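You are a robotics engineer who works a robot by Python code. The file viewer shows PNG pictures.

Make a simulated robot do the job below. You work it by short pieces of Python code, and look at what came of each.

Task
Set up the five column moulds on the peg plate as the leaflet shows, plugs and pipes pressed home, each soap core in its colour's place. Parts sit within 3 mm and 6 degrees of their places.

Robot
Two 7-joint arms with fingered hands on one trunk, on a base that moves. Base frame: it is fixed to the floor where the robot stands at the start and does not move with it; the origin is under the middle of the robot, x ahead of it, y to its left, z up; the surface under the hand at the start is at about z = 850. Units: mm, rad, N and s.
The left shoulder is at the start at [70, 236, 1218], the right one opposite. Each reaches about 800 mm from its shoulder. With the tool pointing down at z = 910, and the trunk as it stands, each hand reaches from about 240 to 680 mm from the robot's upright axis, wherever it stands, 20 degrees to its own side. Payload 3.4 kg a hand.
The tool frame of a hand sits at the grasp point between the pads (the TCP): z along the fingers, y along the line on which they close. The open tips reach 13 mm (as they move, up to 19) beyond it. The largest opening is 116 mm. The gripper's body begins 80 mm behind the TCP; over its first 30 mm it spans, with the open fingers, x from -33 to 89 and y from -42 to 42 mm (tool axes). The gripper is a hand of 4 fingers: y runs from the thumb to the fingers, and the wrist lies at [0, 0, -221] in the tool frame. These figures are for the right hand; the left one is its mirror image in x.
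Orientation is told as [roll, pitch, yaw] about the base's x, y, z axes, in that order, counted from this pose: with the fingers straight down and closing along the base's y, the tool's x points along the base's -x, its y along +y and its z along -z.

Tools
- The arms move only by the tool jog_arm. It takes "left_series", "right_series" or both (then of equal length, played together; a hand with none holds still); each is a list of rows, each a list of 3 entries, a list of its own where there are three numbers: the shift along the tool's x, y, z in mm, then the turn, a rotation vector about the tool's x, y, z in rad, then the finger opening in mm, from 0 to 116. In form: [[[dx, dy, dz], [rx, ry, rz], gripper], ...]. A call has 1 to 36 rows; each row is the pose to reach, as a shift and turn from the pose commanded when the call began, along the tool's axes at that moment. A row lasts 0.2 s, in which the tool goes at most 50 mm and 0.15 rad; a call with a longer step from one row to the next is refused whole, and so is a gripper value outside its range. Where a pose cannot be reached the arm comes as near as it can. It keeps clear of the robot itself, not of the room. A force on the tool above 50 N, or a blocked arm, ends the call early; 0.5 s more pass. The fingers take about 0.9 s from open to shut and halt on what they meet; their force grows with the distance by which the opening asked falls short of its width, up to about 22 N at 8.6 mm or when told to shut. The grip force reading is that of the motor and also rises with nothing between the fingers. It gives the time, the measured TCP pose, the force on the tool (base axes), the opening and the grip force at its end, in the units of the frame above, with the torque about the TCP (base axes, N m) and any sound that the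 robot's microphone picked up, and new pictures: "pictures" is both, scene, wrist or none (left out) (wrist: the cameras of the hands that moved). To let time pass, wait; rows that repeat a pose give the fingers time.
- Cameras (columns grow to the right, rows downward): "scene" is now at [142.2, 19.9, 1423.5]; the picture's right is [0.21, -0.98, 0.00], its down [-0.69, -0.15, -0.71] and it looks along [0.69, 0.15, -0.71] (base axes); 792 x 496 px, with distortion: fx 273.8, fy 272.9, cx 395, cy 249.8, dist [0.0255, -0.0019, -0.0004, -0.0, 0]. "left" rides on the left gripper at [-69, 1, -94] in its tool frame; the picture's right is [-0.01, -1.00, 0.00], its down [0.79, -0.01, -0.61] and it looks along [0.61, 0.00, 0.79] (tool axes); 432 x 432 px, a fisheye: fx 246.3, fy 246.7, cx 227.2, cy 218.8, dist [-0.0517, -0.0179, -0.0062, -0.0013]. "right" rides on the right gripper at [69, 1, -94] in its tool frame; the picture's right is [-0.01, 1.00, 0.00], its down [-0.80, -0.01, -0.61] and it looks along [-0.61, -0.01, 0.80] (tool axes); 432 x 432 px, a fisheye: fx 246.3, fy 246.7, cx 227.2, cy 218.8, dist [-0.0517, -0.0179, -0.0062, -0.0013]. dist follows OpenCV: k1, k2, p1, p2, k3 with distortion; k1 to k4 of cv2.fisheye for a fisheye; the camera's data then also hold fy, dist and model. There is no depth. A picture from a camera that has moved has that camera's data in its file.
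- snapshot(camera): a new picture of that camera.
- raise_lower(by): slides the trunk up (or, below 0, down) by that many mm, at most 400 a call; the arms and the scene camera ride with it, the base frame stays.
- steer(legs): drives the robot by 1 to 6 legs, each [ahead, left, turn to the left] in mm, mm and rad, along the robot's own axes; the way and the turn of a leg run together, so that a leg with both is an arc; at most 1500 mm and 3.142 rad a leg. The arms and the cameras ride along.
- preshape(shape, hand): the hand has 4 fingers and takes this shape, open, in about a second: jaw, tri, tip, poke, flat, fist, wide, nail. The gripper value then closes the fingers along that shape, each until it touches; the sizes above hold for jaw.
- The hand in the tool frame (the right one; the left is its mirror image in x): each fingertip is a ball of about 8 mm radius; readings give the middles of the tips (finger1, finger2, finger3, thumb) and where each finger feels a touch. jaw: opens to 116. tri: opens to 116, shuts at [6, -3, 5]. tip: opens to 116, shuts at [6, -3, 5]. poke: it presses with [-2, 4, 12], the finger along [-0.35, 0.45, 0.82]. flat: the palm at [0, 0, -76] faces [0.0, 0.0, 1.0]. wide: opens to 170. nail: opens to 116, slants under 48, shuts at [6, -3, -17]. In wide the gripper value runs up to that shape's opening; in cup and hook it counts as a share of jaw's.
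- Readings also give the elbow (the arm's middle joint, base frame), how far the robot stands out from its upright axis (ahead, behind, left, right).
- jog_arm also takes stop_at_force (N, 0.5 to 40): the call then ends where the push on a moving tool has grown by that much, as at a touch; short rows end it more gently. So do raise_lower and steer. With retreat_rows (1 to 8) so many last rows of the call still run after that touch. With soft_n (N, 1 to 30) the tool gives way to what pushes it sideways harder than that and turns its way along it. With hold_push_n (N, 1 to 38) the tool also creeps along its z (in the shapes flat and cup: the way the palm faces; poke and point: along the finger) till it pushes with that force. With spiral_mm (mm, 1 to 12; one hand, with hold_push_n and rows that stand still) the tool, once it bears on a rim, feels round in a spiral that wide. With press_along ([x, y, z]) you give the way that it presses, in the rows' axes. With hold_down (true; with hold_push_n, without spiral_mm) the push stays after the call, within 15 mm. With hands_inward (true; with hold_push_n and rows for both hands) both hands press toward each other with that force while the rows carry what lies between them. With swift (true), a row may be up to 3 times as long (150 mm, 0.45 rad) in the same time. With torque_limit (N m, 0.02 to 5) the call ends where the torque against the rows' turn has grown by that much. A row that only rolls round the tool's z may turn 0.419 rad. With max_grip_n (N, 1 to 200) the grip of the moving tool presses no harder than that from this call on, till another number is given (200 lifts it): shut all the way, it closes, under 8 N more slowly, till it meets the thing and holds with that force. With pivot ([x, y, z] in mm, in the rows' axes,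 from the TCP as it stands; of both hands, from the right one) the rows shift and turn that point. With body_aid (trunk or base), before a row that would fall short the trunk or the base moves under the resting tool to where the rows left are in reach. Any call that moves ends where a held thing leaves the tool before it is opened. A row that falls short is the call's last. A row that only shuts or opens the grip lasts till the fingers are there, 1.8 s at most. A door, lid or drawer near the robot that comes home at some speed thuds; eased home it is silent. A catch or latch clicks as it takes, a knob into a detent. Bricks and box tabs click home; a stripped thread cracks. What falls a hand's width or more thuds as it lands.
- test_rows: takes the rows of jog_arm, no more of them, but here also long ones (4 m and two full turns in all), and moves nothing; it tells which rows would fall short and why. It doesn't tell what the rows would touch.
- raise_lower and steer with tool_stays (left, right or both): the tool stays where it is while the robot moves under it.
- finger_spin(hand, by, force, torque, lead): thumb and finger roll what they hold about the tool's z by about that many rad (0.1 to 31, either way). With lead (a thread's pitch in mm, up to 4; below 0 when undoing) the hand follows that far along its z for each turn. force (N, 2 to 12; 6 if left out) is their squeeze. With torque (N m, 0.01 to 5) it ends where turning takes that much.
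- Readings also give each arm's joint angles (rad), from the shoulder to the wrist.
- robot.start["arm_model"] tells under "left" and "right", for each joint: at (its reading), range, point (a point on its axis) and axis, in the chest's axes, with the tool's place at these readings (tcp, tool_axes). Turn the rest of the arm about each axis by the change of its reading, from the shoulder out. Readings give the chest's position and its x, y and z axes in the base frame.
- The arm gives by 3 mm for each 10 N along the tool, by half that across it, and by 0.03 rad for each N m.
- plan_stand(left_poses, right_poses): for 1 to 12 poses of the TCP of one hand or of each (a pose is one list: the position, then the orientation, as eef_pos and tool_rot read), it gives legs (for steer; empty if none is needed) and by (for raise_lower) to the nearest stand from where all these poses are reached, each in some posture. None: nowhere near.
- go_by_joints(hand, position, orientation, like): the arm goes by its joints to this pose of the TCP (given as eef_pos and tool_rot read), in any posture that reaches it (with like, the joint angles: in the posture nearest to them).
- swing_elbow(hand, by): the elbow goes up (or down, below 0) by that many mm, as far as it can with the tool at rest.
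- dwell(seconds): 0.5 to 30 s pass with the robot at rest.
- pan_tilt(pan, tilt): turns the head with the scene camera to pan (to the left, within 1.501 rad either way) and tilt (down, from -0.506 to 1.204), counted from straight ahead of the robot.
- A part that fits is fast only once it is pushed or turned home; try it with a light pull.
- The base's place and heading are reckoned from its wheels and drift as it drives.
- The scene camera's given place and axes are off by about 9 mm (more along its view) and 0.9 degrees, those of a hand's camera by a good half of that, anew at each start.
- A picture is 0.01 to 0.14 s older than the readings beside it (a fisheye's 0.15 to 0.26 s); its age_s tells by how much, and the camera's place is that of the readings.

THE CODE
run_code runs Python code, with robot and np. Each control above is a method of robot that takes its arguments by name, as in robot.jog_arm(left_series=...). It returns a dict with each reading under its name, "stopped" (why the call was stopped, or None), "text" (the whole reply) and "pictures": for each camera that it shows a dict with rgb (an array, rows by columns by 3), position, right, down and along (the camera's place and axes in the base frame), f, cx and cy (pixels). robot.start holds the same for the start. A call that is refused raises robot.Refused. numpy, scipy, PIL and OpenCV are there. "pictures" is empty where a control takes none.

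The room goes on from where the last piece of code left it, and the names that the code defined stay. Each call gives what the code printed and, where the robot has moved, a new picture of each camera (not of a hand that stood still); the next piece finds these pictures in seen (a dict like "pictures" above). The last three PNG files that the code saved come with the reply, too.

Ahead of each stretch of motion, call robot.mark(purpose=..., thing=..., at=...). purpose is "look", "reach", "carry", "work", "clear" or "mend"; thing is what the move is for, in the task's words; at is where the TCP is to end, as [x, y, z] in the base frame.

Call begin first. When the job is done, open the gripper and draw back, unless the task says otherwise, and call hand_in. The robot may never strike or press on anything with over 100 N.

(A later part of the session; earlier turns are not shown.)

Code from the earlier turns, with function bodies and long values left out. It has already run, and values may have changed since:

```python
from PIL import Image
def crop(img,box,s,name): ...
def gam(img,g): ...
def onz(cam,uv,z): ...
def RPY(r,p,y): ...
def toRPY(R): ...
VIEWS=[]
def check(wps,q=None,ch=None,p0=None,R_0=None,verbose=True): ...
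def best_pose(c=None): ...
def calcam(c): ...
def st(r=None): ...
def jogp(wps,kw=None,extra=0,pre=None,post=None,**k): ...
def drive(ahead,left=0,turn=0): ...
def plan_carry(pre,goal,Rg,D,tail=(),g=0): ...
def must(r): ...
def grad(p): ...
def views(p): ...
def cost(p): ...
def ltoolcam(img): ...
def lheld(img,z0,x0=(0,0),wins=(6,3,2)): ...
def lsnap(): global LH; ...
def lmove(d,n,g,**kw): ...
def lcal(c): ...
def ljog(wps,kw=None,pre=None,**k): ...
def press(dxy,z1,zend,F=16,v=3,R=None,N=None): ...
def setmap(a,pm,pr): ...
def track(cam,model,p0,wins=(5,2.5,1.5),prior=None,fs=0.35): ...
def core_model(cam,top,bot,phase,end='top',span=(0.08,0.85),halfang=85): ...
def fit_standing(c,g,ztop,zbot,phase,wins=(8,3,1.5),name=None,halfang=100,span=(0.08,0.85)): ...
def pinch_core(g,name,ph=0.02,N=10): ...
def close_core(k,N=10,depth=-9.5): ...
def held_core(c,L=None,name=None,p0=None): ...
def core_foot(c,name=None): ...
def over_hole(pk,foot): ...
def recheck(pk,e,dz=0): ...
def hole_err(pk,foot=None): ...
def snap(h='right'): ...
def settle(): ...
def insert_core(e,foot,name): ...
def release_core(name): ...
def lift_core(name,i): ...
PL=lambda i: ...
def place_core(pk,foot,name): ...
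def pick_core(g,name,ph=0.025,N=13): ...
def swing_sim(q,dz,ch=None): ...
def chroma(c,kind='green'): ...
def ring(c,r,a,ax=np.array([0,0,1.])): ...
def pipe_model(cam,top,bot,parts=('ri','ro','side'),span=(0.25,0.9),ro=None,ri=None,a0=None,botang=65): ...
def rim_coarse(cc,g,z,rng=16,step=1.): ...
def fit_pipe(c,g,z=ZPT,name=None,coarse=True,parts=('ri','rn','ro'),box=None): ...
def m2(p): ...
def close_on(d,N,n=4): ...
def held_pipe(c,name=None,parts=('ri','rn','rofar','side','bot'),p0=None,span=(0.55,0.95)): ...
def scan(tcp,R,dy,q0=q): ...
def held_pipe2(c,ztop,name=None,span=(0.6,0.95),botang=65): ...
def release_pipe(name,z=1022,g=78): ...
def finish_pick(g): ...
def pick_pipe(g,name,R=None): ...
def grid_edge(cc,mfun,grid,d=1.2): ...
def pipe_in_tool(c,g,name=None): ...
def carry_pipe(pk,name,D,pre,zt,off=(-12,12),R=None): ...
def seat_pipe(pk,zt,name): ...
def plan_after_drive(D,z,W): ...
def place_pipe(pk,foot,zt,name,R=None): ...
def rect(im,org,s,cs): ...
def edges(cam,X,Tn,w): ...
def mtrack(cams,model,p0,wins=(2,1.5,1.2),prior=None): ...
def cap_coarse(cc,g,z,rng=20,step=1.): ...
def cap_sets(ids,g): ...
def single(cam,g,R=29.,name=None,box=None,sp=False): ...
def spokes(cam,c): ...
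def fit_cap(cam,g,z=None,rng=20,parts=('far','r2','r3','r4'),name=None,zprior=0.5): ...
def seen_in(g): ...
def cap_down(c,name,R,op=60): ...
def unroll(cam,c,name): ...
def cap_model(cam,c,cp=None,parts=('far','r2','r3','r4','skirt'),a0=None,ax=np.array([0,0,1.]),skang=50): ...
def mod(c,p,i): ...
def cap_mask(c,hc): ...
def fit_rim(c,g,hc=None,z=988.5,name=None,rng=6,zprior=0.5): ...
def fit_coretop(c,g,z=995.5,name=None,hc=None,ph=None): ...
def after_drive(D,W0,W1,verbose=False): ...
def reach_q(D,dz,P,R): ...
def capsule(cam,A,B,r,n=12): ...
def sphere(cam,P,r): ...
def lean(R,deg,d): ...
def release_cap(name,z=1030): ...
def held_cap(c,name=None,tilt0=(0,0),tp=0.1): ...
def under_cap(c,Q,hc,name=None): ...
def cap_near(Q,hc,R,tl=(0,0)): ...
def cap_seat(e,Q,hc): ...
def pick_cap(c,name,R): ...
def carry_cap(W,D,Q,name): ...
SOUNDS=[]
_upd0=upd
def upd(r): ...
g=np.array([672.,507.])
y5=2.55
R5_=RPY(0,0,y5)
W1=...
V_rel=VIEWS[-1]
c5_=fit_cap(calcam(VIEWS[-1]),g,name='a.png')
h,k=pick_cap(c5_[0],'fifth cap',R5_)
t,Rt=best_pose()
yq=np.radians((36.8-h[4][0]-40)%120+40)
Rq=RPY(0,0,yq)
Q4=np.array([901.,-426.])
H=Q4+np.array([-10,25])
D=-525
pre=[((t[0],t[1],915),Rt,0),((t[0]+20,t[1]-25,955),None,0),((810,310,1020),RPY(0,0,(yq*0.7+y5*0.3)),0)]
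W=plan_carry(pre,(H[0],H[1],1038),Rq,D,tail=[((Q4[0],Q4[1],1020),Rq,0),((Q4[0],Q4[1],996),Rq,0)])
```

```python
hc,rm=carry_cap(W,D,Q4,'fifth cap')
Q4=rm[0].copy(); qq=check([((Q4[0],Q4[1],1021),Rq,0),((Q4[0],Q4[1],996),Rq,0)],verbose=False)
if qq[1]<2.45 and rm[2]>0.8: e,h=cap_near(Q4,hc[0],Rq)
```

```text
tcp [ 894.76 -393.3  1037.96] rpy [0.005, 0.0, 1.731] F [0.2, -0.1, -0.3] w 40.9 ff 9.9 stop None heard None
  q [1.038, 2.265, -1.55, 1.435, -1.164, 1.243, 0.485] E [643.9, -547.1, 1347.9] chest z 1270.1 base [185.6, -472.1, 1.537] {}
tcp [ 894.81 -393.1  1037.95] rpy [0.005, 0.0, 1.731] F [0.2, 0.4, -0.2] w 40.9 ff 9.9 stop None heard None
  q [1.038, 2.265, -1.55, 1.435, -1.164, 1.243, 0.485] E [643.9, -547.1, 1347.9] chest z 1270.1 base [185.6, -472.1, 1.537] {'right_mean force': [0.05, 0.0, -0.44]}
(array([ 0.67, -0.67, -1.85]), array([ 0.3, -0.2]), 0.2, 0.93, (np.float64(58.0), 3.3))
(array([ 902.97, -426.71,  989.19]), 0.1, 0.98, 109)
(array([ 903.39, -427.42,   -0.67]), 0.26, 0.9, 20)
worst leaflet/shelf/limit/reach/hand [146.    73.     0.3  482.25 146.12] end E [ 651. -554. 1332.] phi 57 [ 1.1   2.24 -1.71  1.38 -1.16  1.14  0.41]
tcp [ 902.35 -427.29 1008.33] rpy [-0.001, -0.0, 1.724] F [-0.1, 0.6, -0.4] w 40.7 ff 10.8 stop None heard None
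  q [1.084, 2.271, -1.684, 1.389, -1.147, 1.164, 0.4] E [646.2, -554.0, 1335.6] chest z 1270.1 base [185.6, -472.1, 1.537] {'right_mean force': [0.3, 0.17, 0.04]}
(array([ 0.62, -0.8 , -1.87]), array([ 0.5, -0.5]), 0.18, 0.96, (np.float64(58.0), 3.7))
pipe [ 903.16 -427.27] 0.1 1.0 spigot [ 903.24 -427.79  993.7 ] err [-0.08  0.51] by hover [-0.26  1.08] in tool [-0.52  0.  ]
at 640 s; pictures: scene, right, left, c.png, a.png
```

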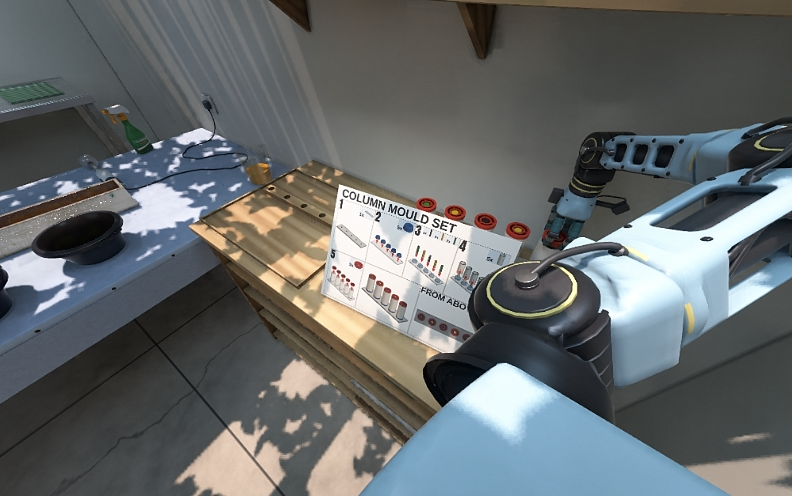

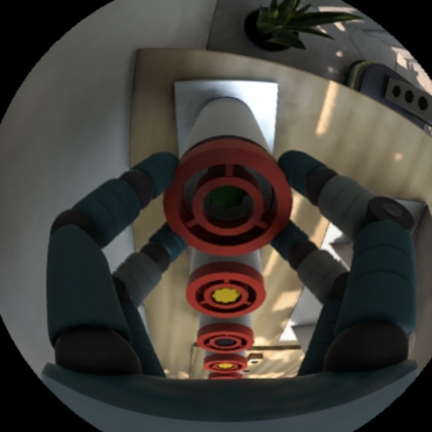

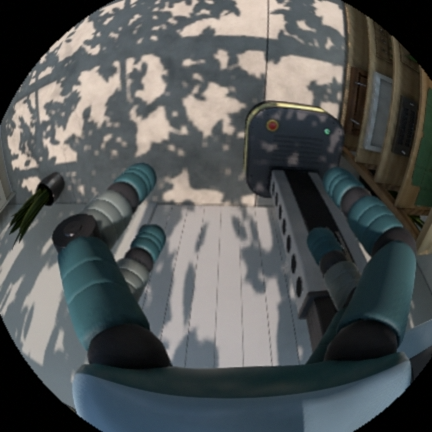

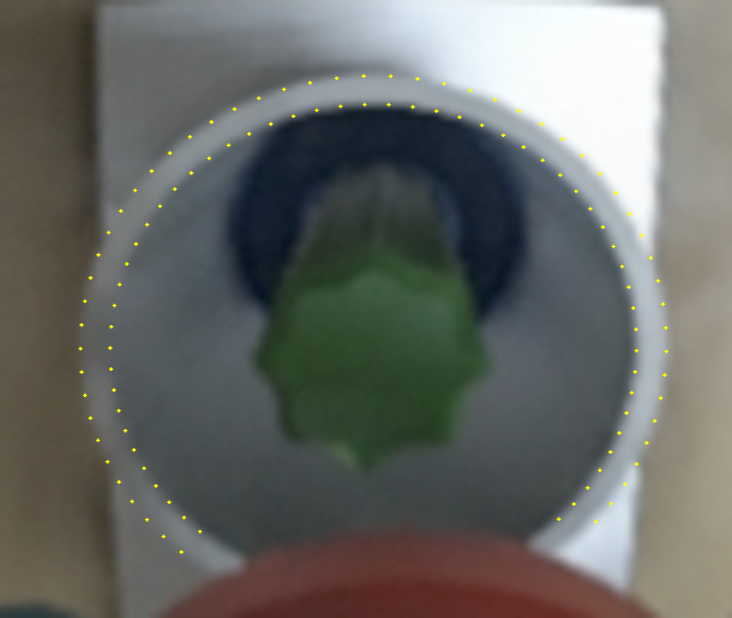

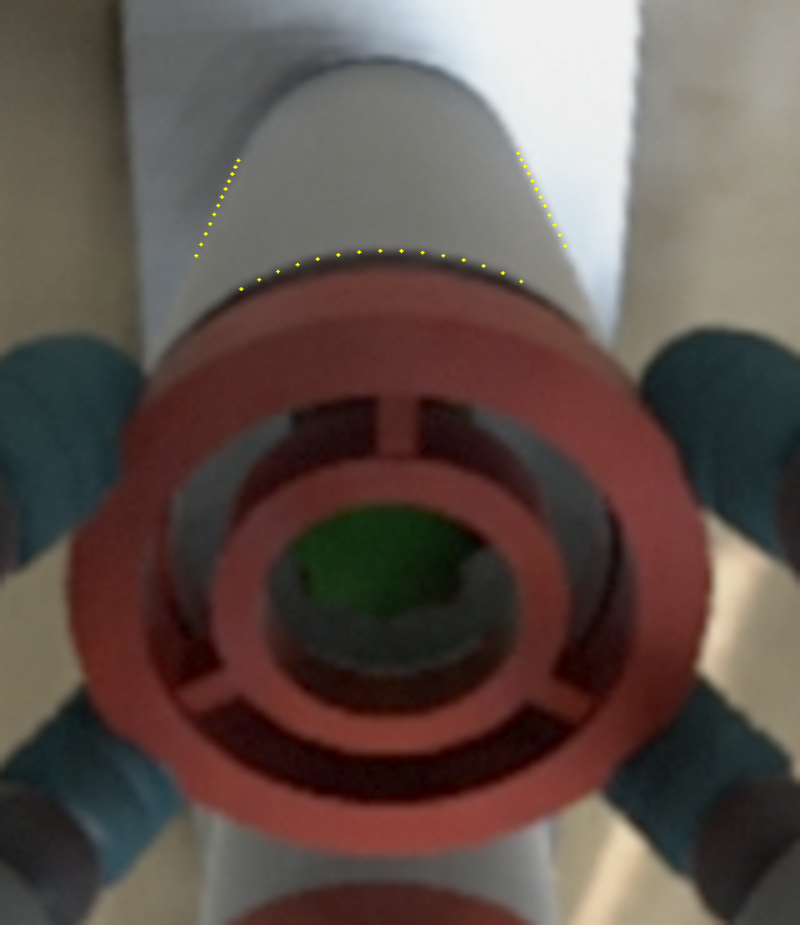

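```python
dz=cap_seat(e*0.7,Q4,h); print(held_cap(VIEWS[-1]), SOUNDS)
```

```text
tcp [ 902.2  -426.72  994.59] rpy [-0.002, -0.001, 1.724] F [0.2, -0.2, 1.9] w 41.1 ff 9.8 stop stopped in row 9 (right hand): the force on the tool changed by as muc heard None
  q [1.093, 2.25, -1.719, 1.377, -1.143, 1.133, 0.396] E [647.7, -551.2, 1335.9] chest z 1270.1 base [185.6, -472.1, 1.537] {}
above seat -1.9364865238167113
(array([ 0.7 , -0.84, -2.15]), array([ 0.2, -0.4]), 0.11, 0.96, (np.float64(58.0), 3.7)) []
at 642 s; pictures: scene, right, b.png
```

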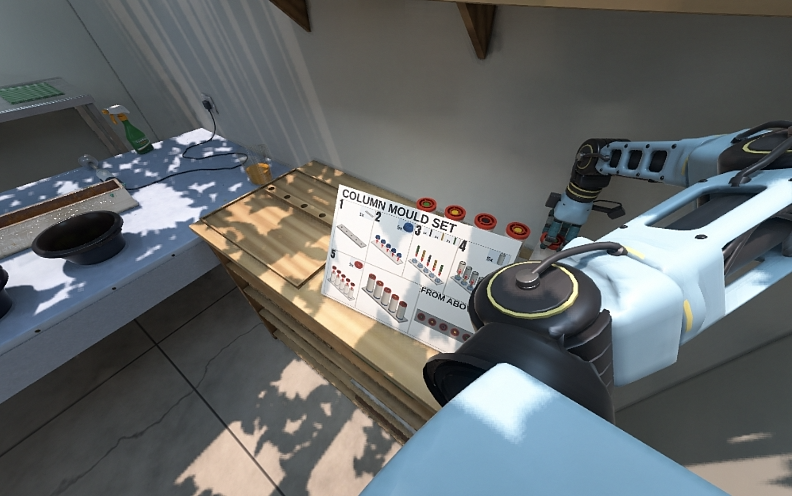

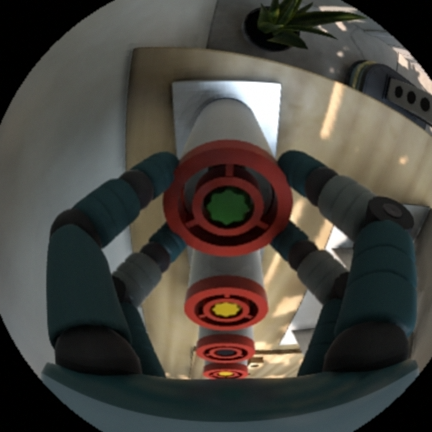

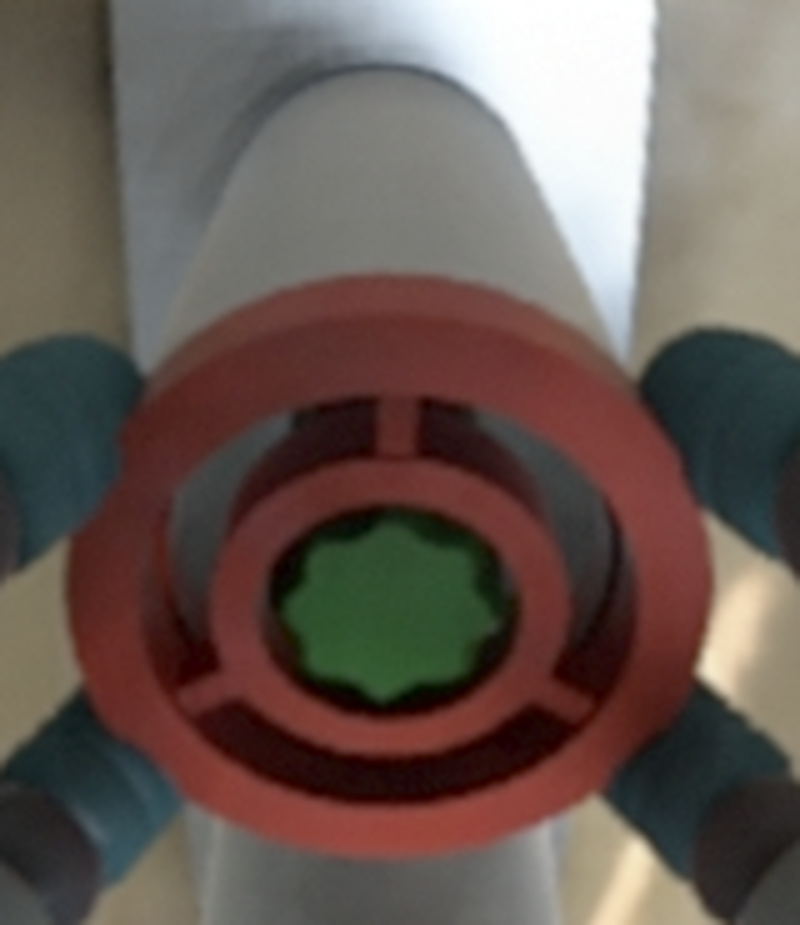

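```python
t,Rt=best_pose(); W=[((t[0],t[1],1035),Rt,58),((880,-400,1105),Rt,70)]
check(W,verbose=False)
robot.mark(purpose="clear", thing='fifth cap', at=[880,-400,1105])
must(jogp(W,pre=58,v=20,blend=12)); settle(); st(); print(SOUNDS)
Image.fromarray(gam(VIEWS[-1]['rgb'],0.75)).crop((116,0,346,380)).resize((690,1140),Image.BICUBIC).save('a.png')
ims=[robot.snapshot(camera='scene')['pictures']['scene'] for i in range(3)]; av=np.mean([i['rgb'].astype(float) for i in ims],0).astype(np.uint8); crop(av,(390,170,610,300),5,'b.png')
```

```text
worst leaflet/shelf/limit/reach/hand [137.    32.     0.18 480.05 107.31] end E [ 627. -564. 1376.] phi 63 [ 0.96  2.38 -1.38  1.51 -1.12  1.36  0.51]
tcp [ 880.46 -399.89 1106.88] rpy [-0.001, -0.0, 1.724] F [-0.6, -0.4, -0.5] w 68.1 ff 0.0 stop None heard None
  q [0.96, 2.395, -1.384, 1.508, -1.112, 1.361, 0.496] E [625.3, -562.2, 1378.5] chest z 1270.4 base [185.6, -472.1, 1.537] {'right_mean force': [-0.01, -0.41, -0.29]}
[]
at 646 s; pictures: scene, right, a.png, b.png
```

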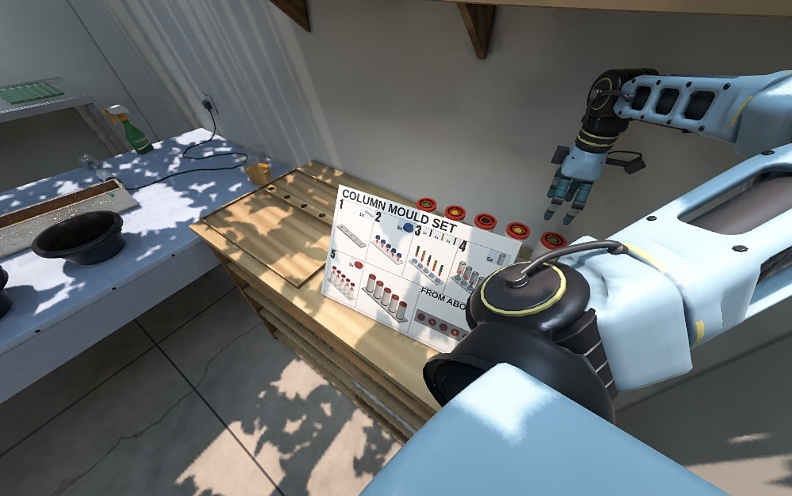

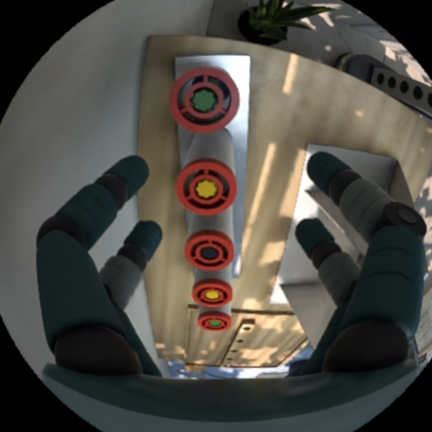

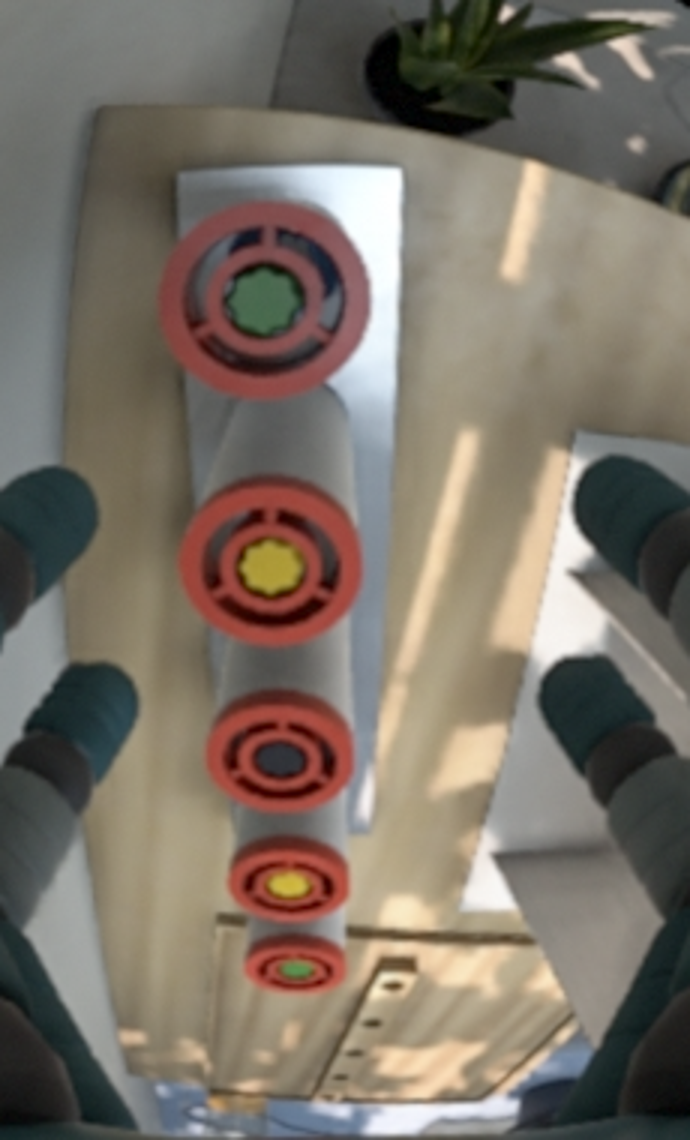

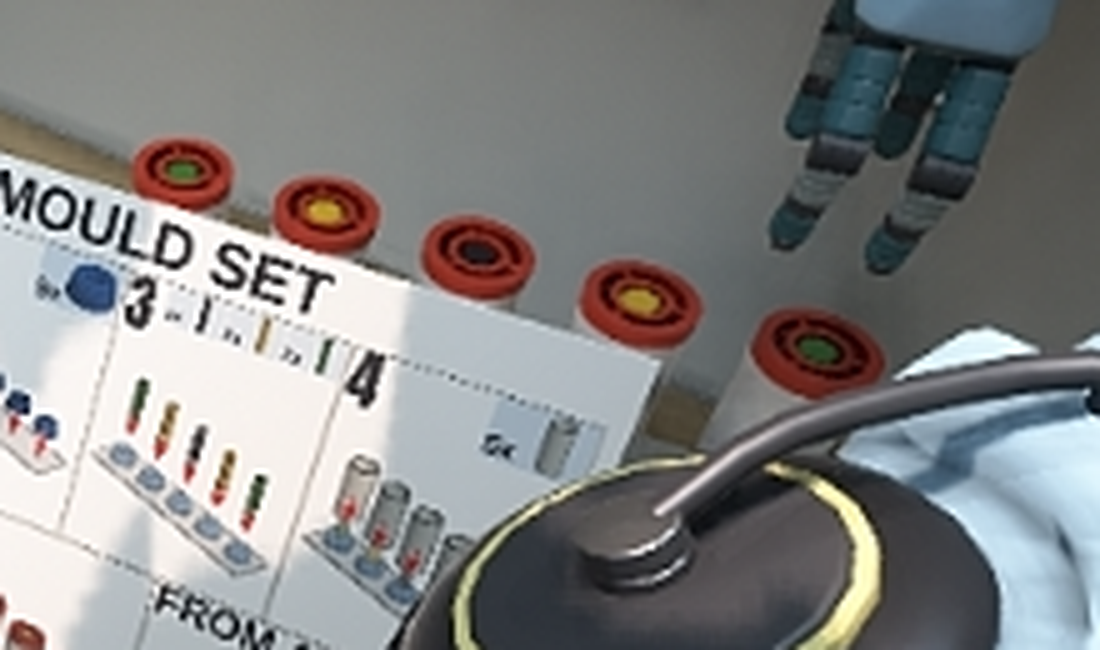

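```python
cc=calcam(VIEWS[-1]); C=[]
for uv in [(204,100),(206,188),(209,253),(212,295),(214,323)]:
    k=fit_cap(cc,onz(cc,np.array([uv],float),998)[0][:2],z=998.,rng=6,zprior=3); C.append(k[0]); print(np.round(k[0],1),k[1],k[2],round(np.degrees(k[3][0])))
C=np.array(C); u=(C[-1,:2]-C[0,:2]); u/=np.linalg.norm(u); print('spacing',np.diff(C[:,:2]@u),'off line',(C[:,:2]-C[0,:2])@np.array([-u[1],u[0]]),'row dir',np.degrees(np.arctan2(u[1],u[0])))
```

```text
[ 903.1 -427.3  997.2] 0.11 0.96 34
[ 892.3 -343.   998. ] 0.2 0.96 36
[ 881.3 -258.9  997.9] 0.21 1.0 32
[ 869.9 -174.4  998. ] 0.15 0.76 34
[858.1 -89.2 998. ] 0.16 0.69 40
spacing [84.95 84.88 85.24 86.05] off line [ 0.   -0.33 -0.64 -0.46 -0.  ] row dir 97.59409269694652
at 646 s; pictures: none, as the robot has not moved
```

Request:
hand_in()

```text
Handed in.
```

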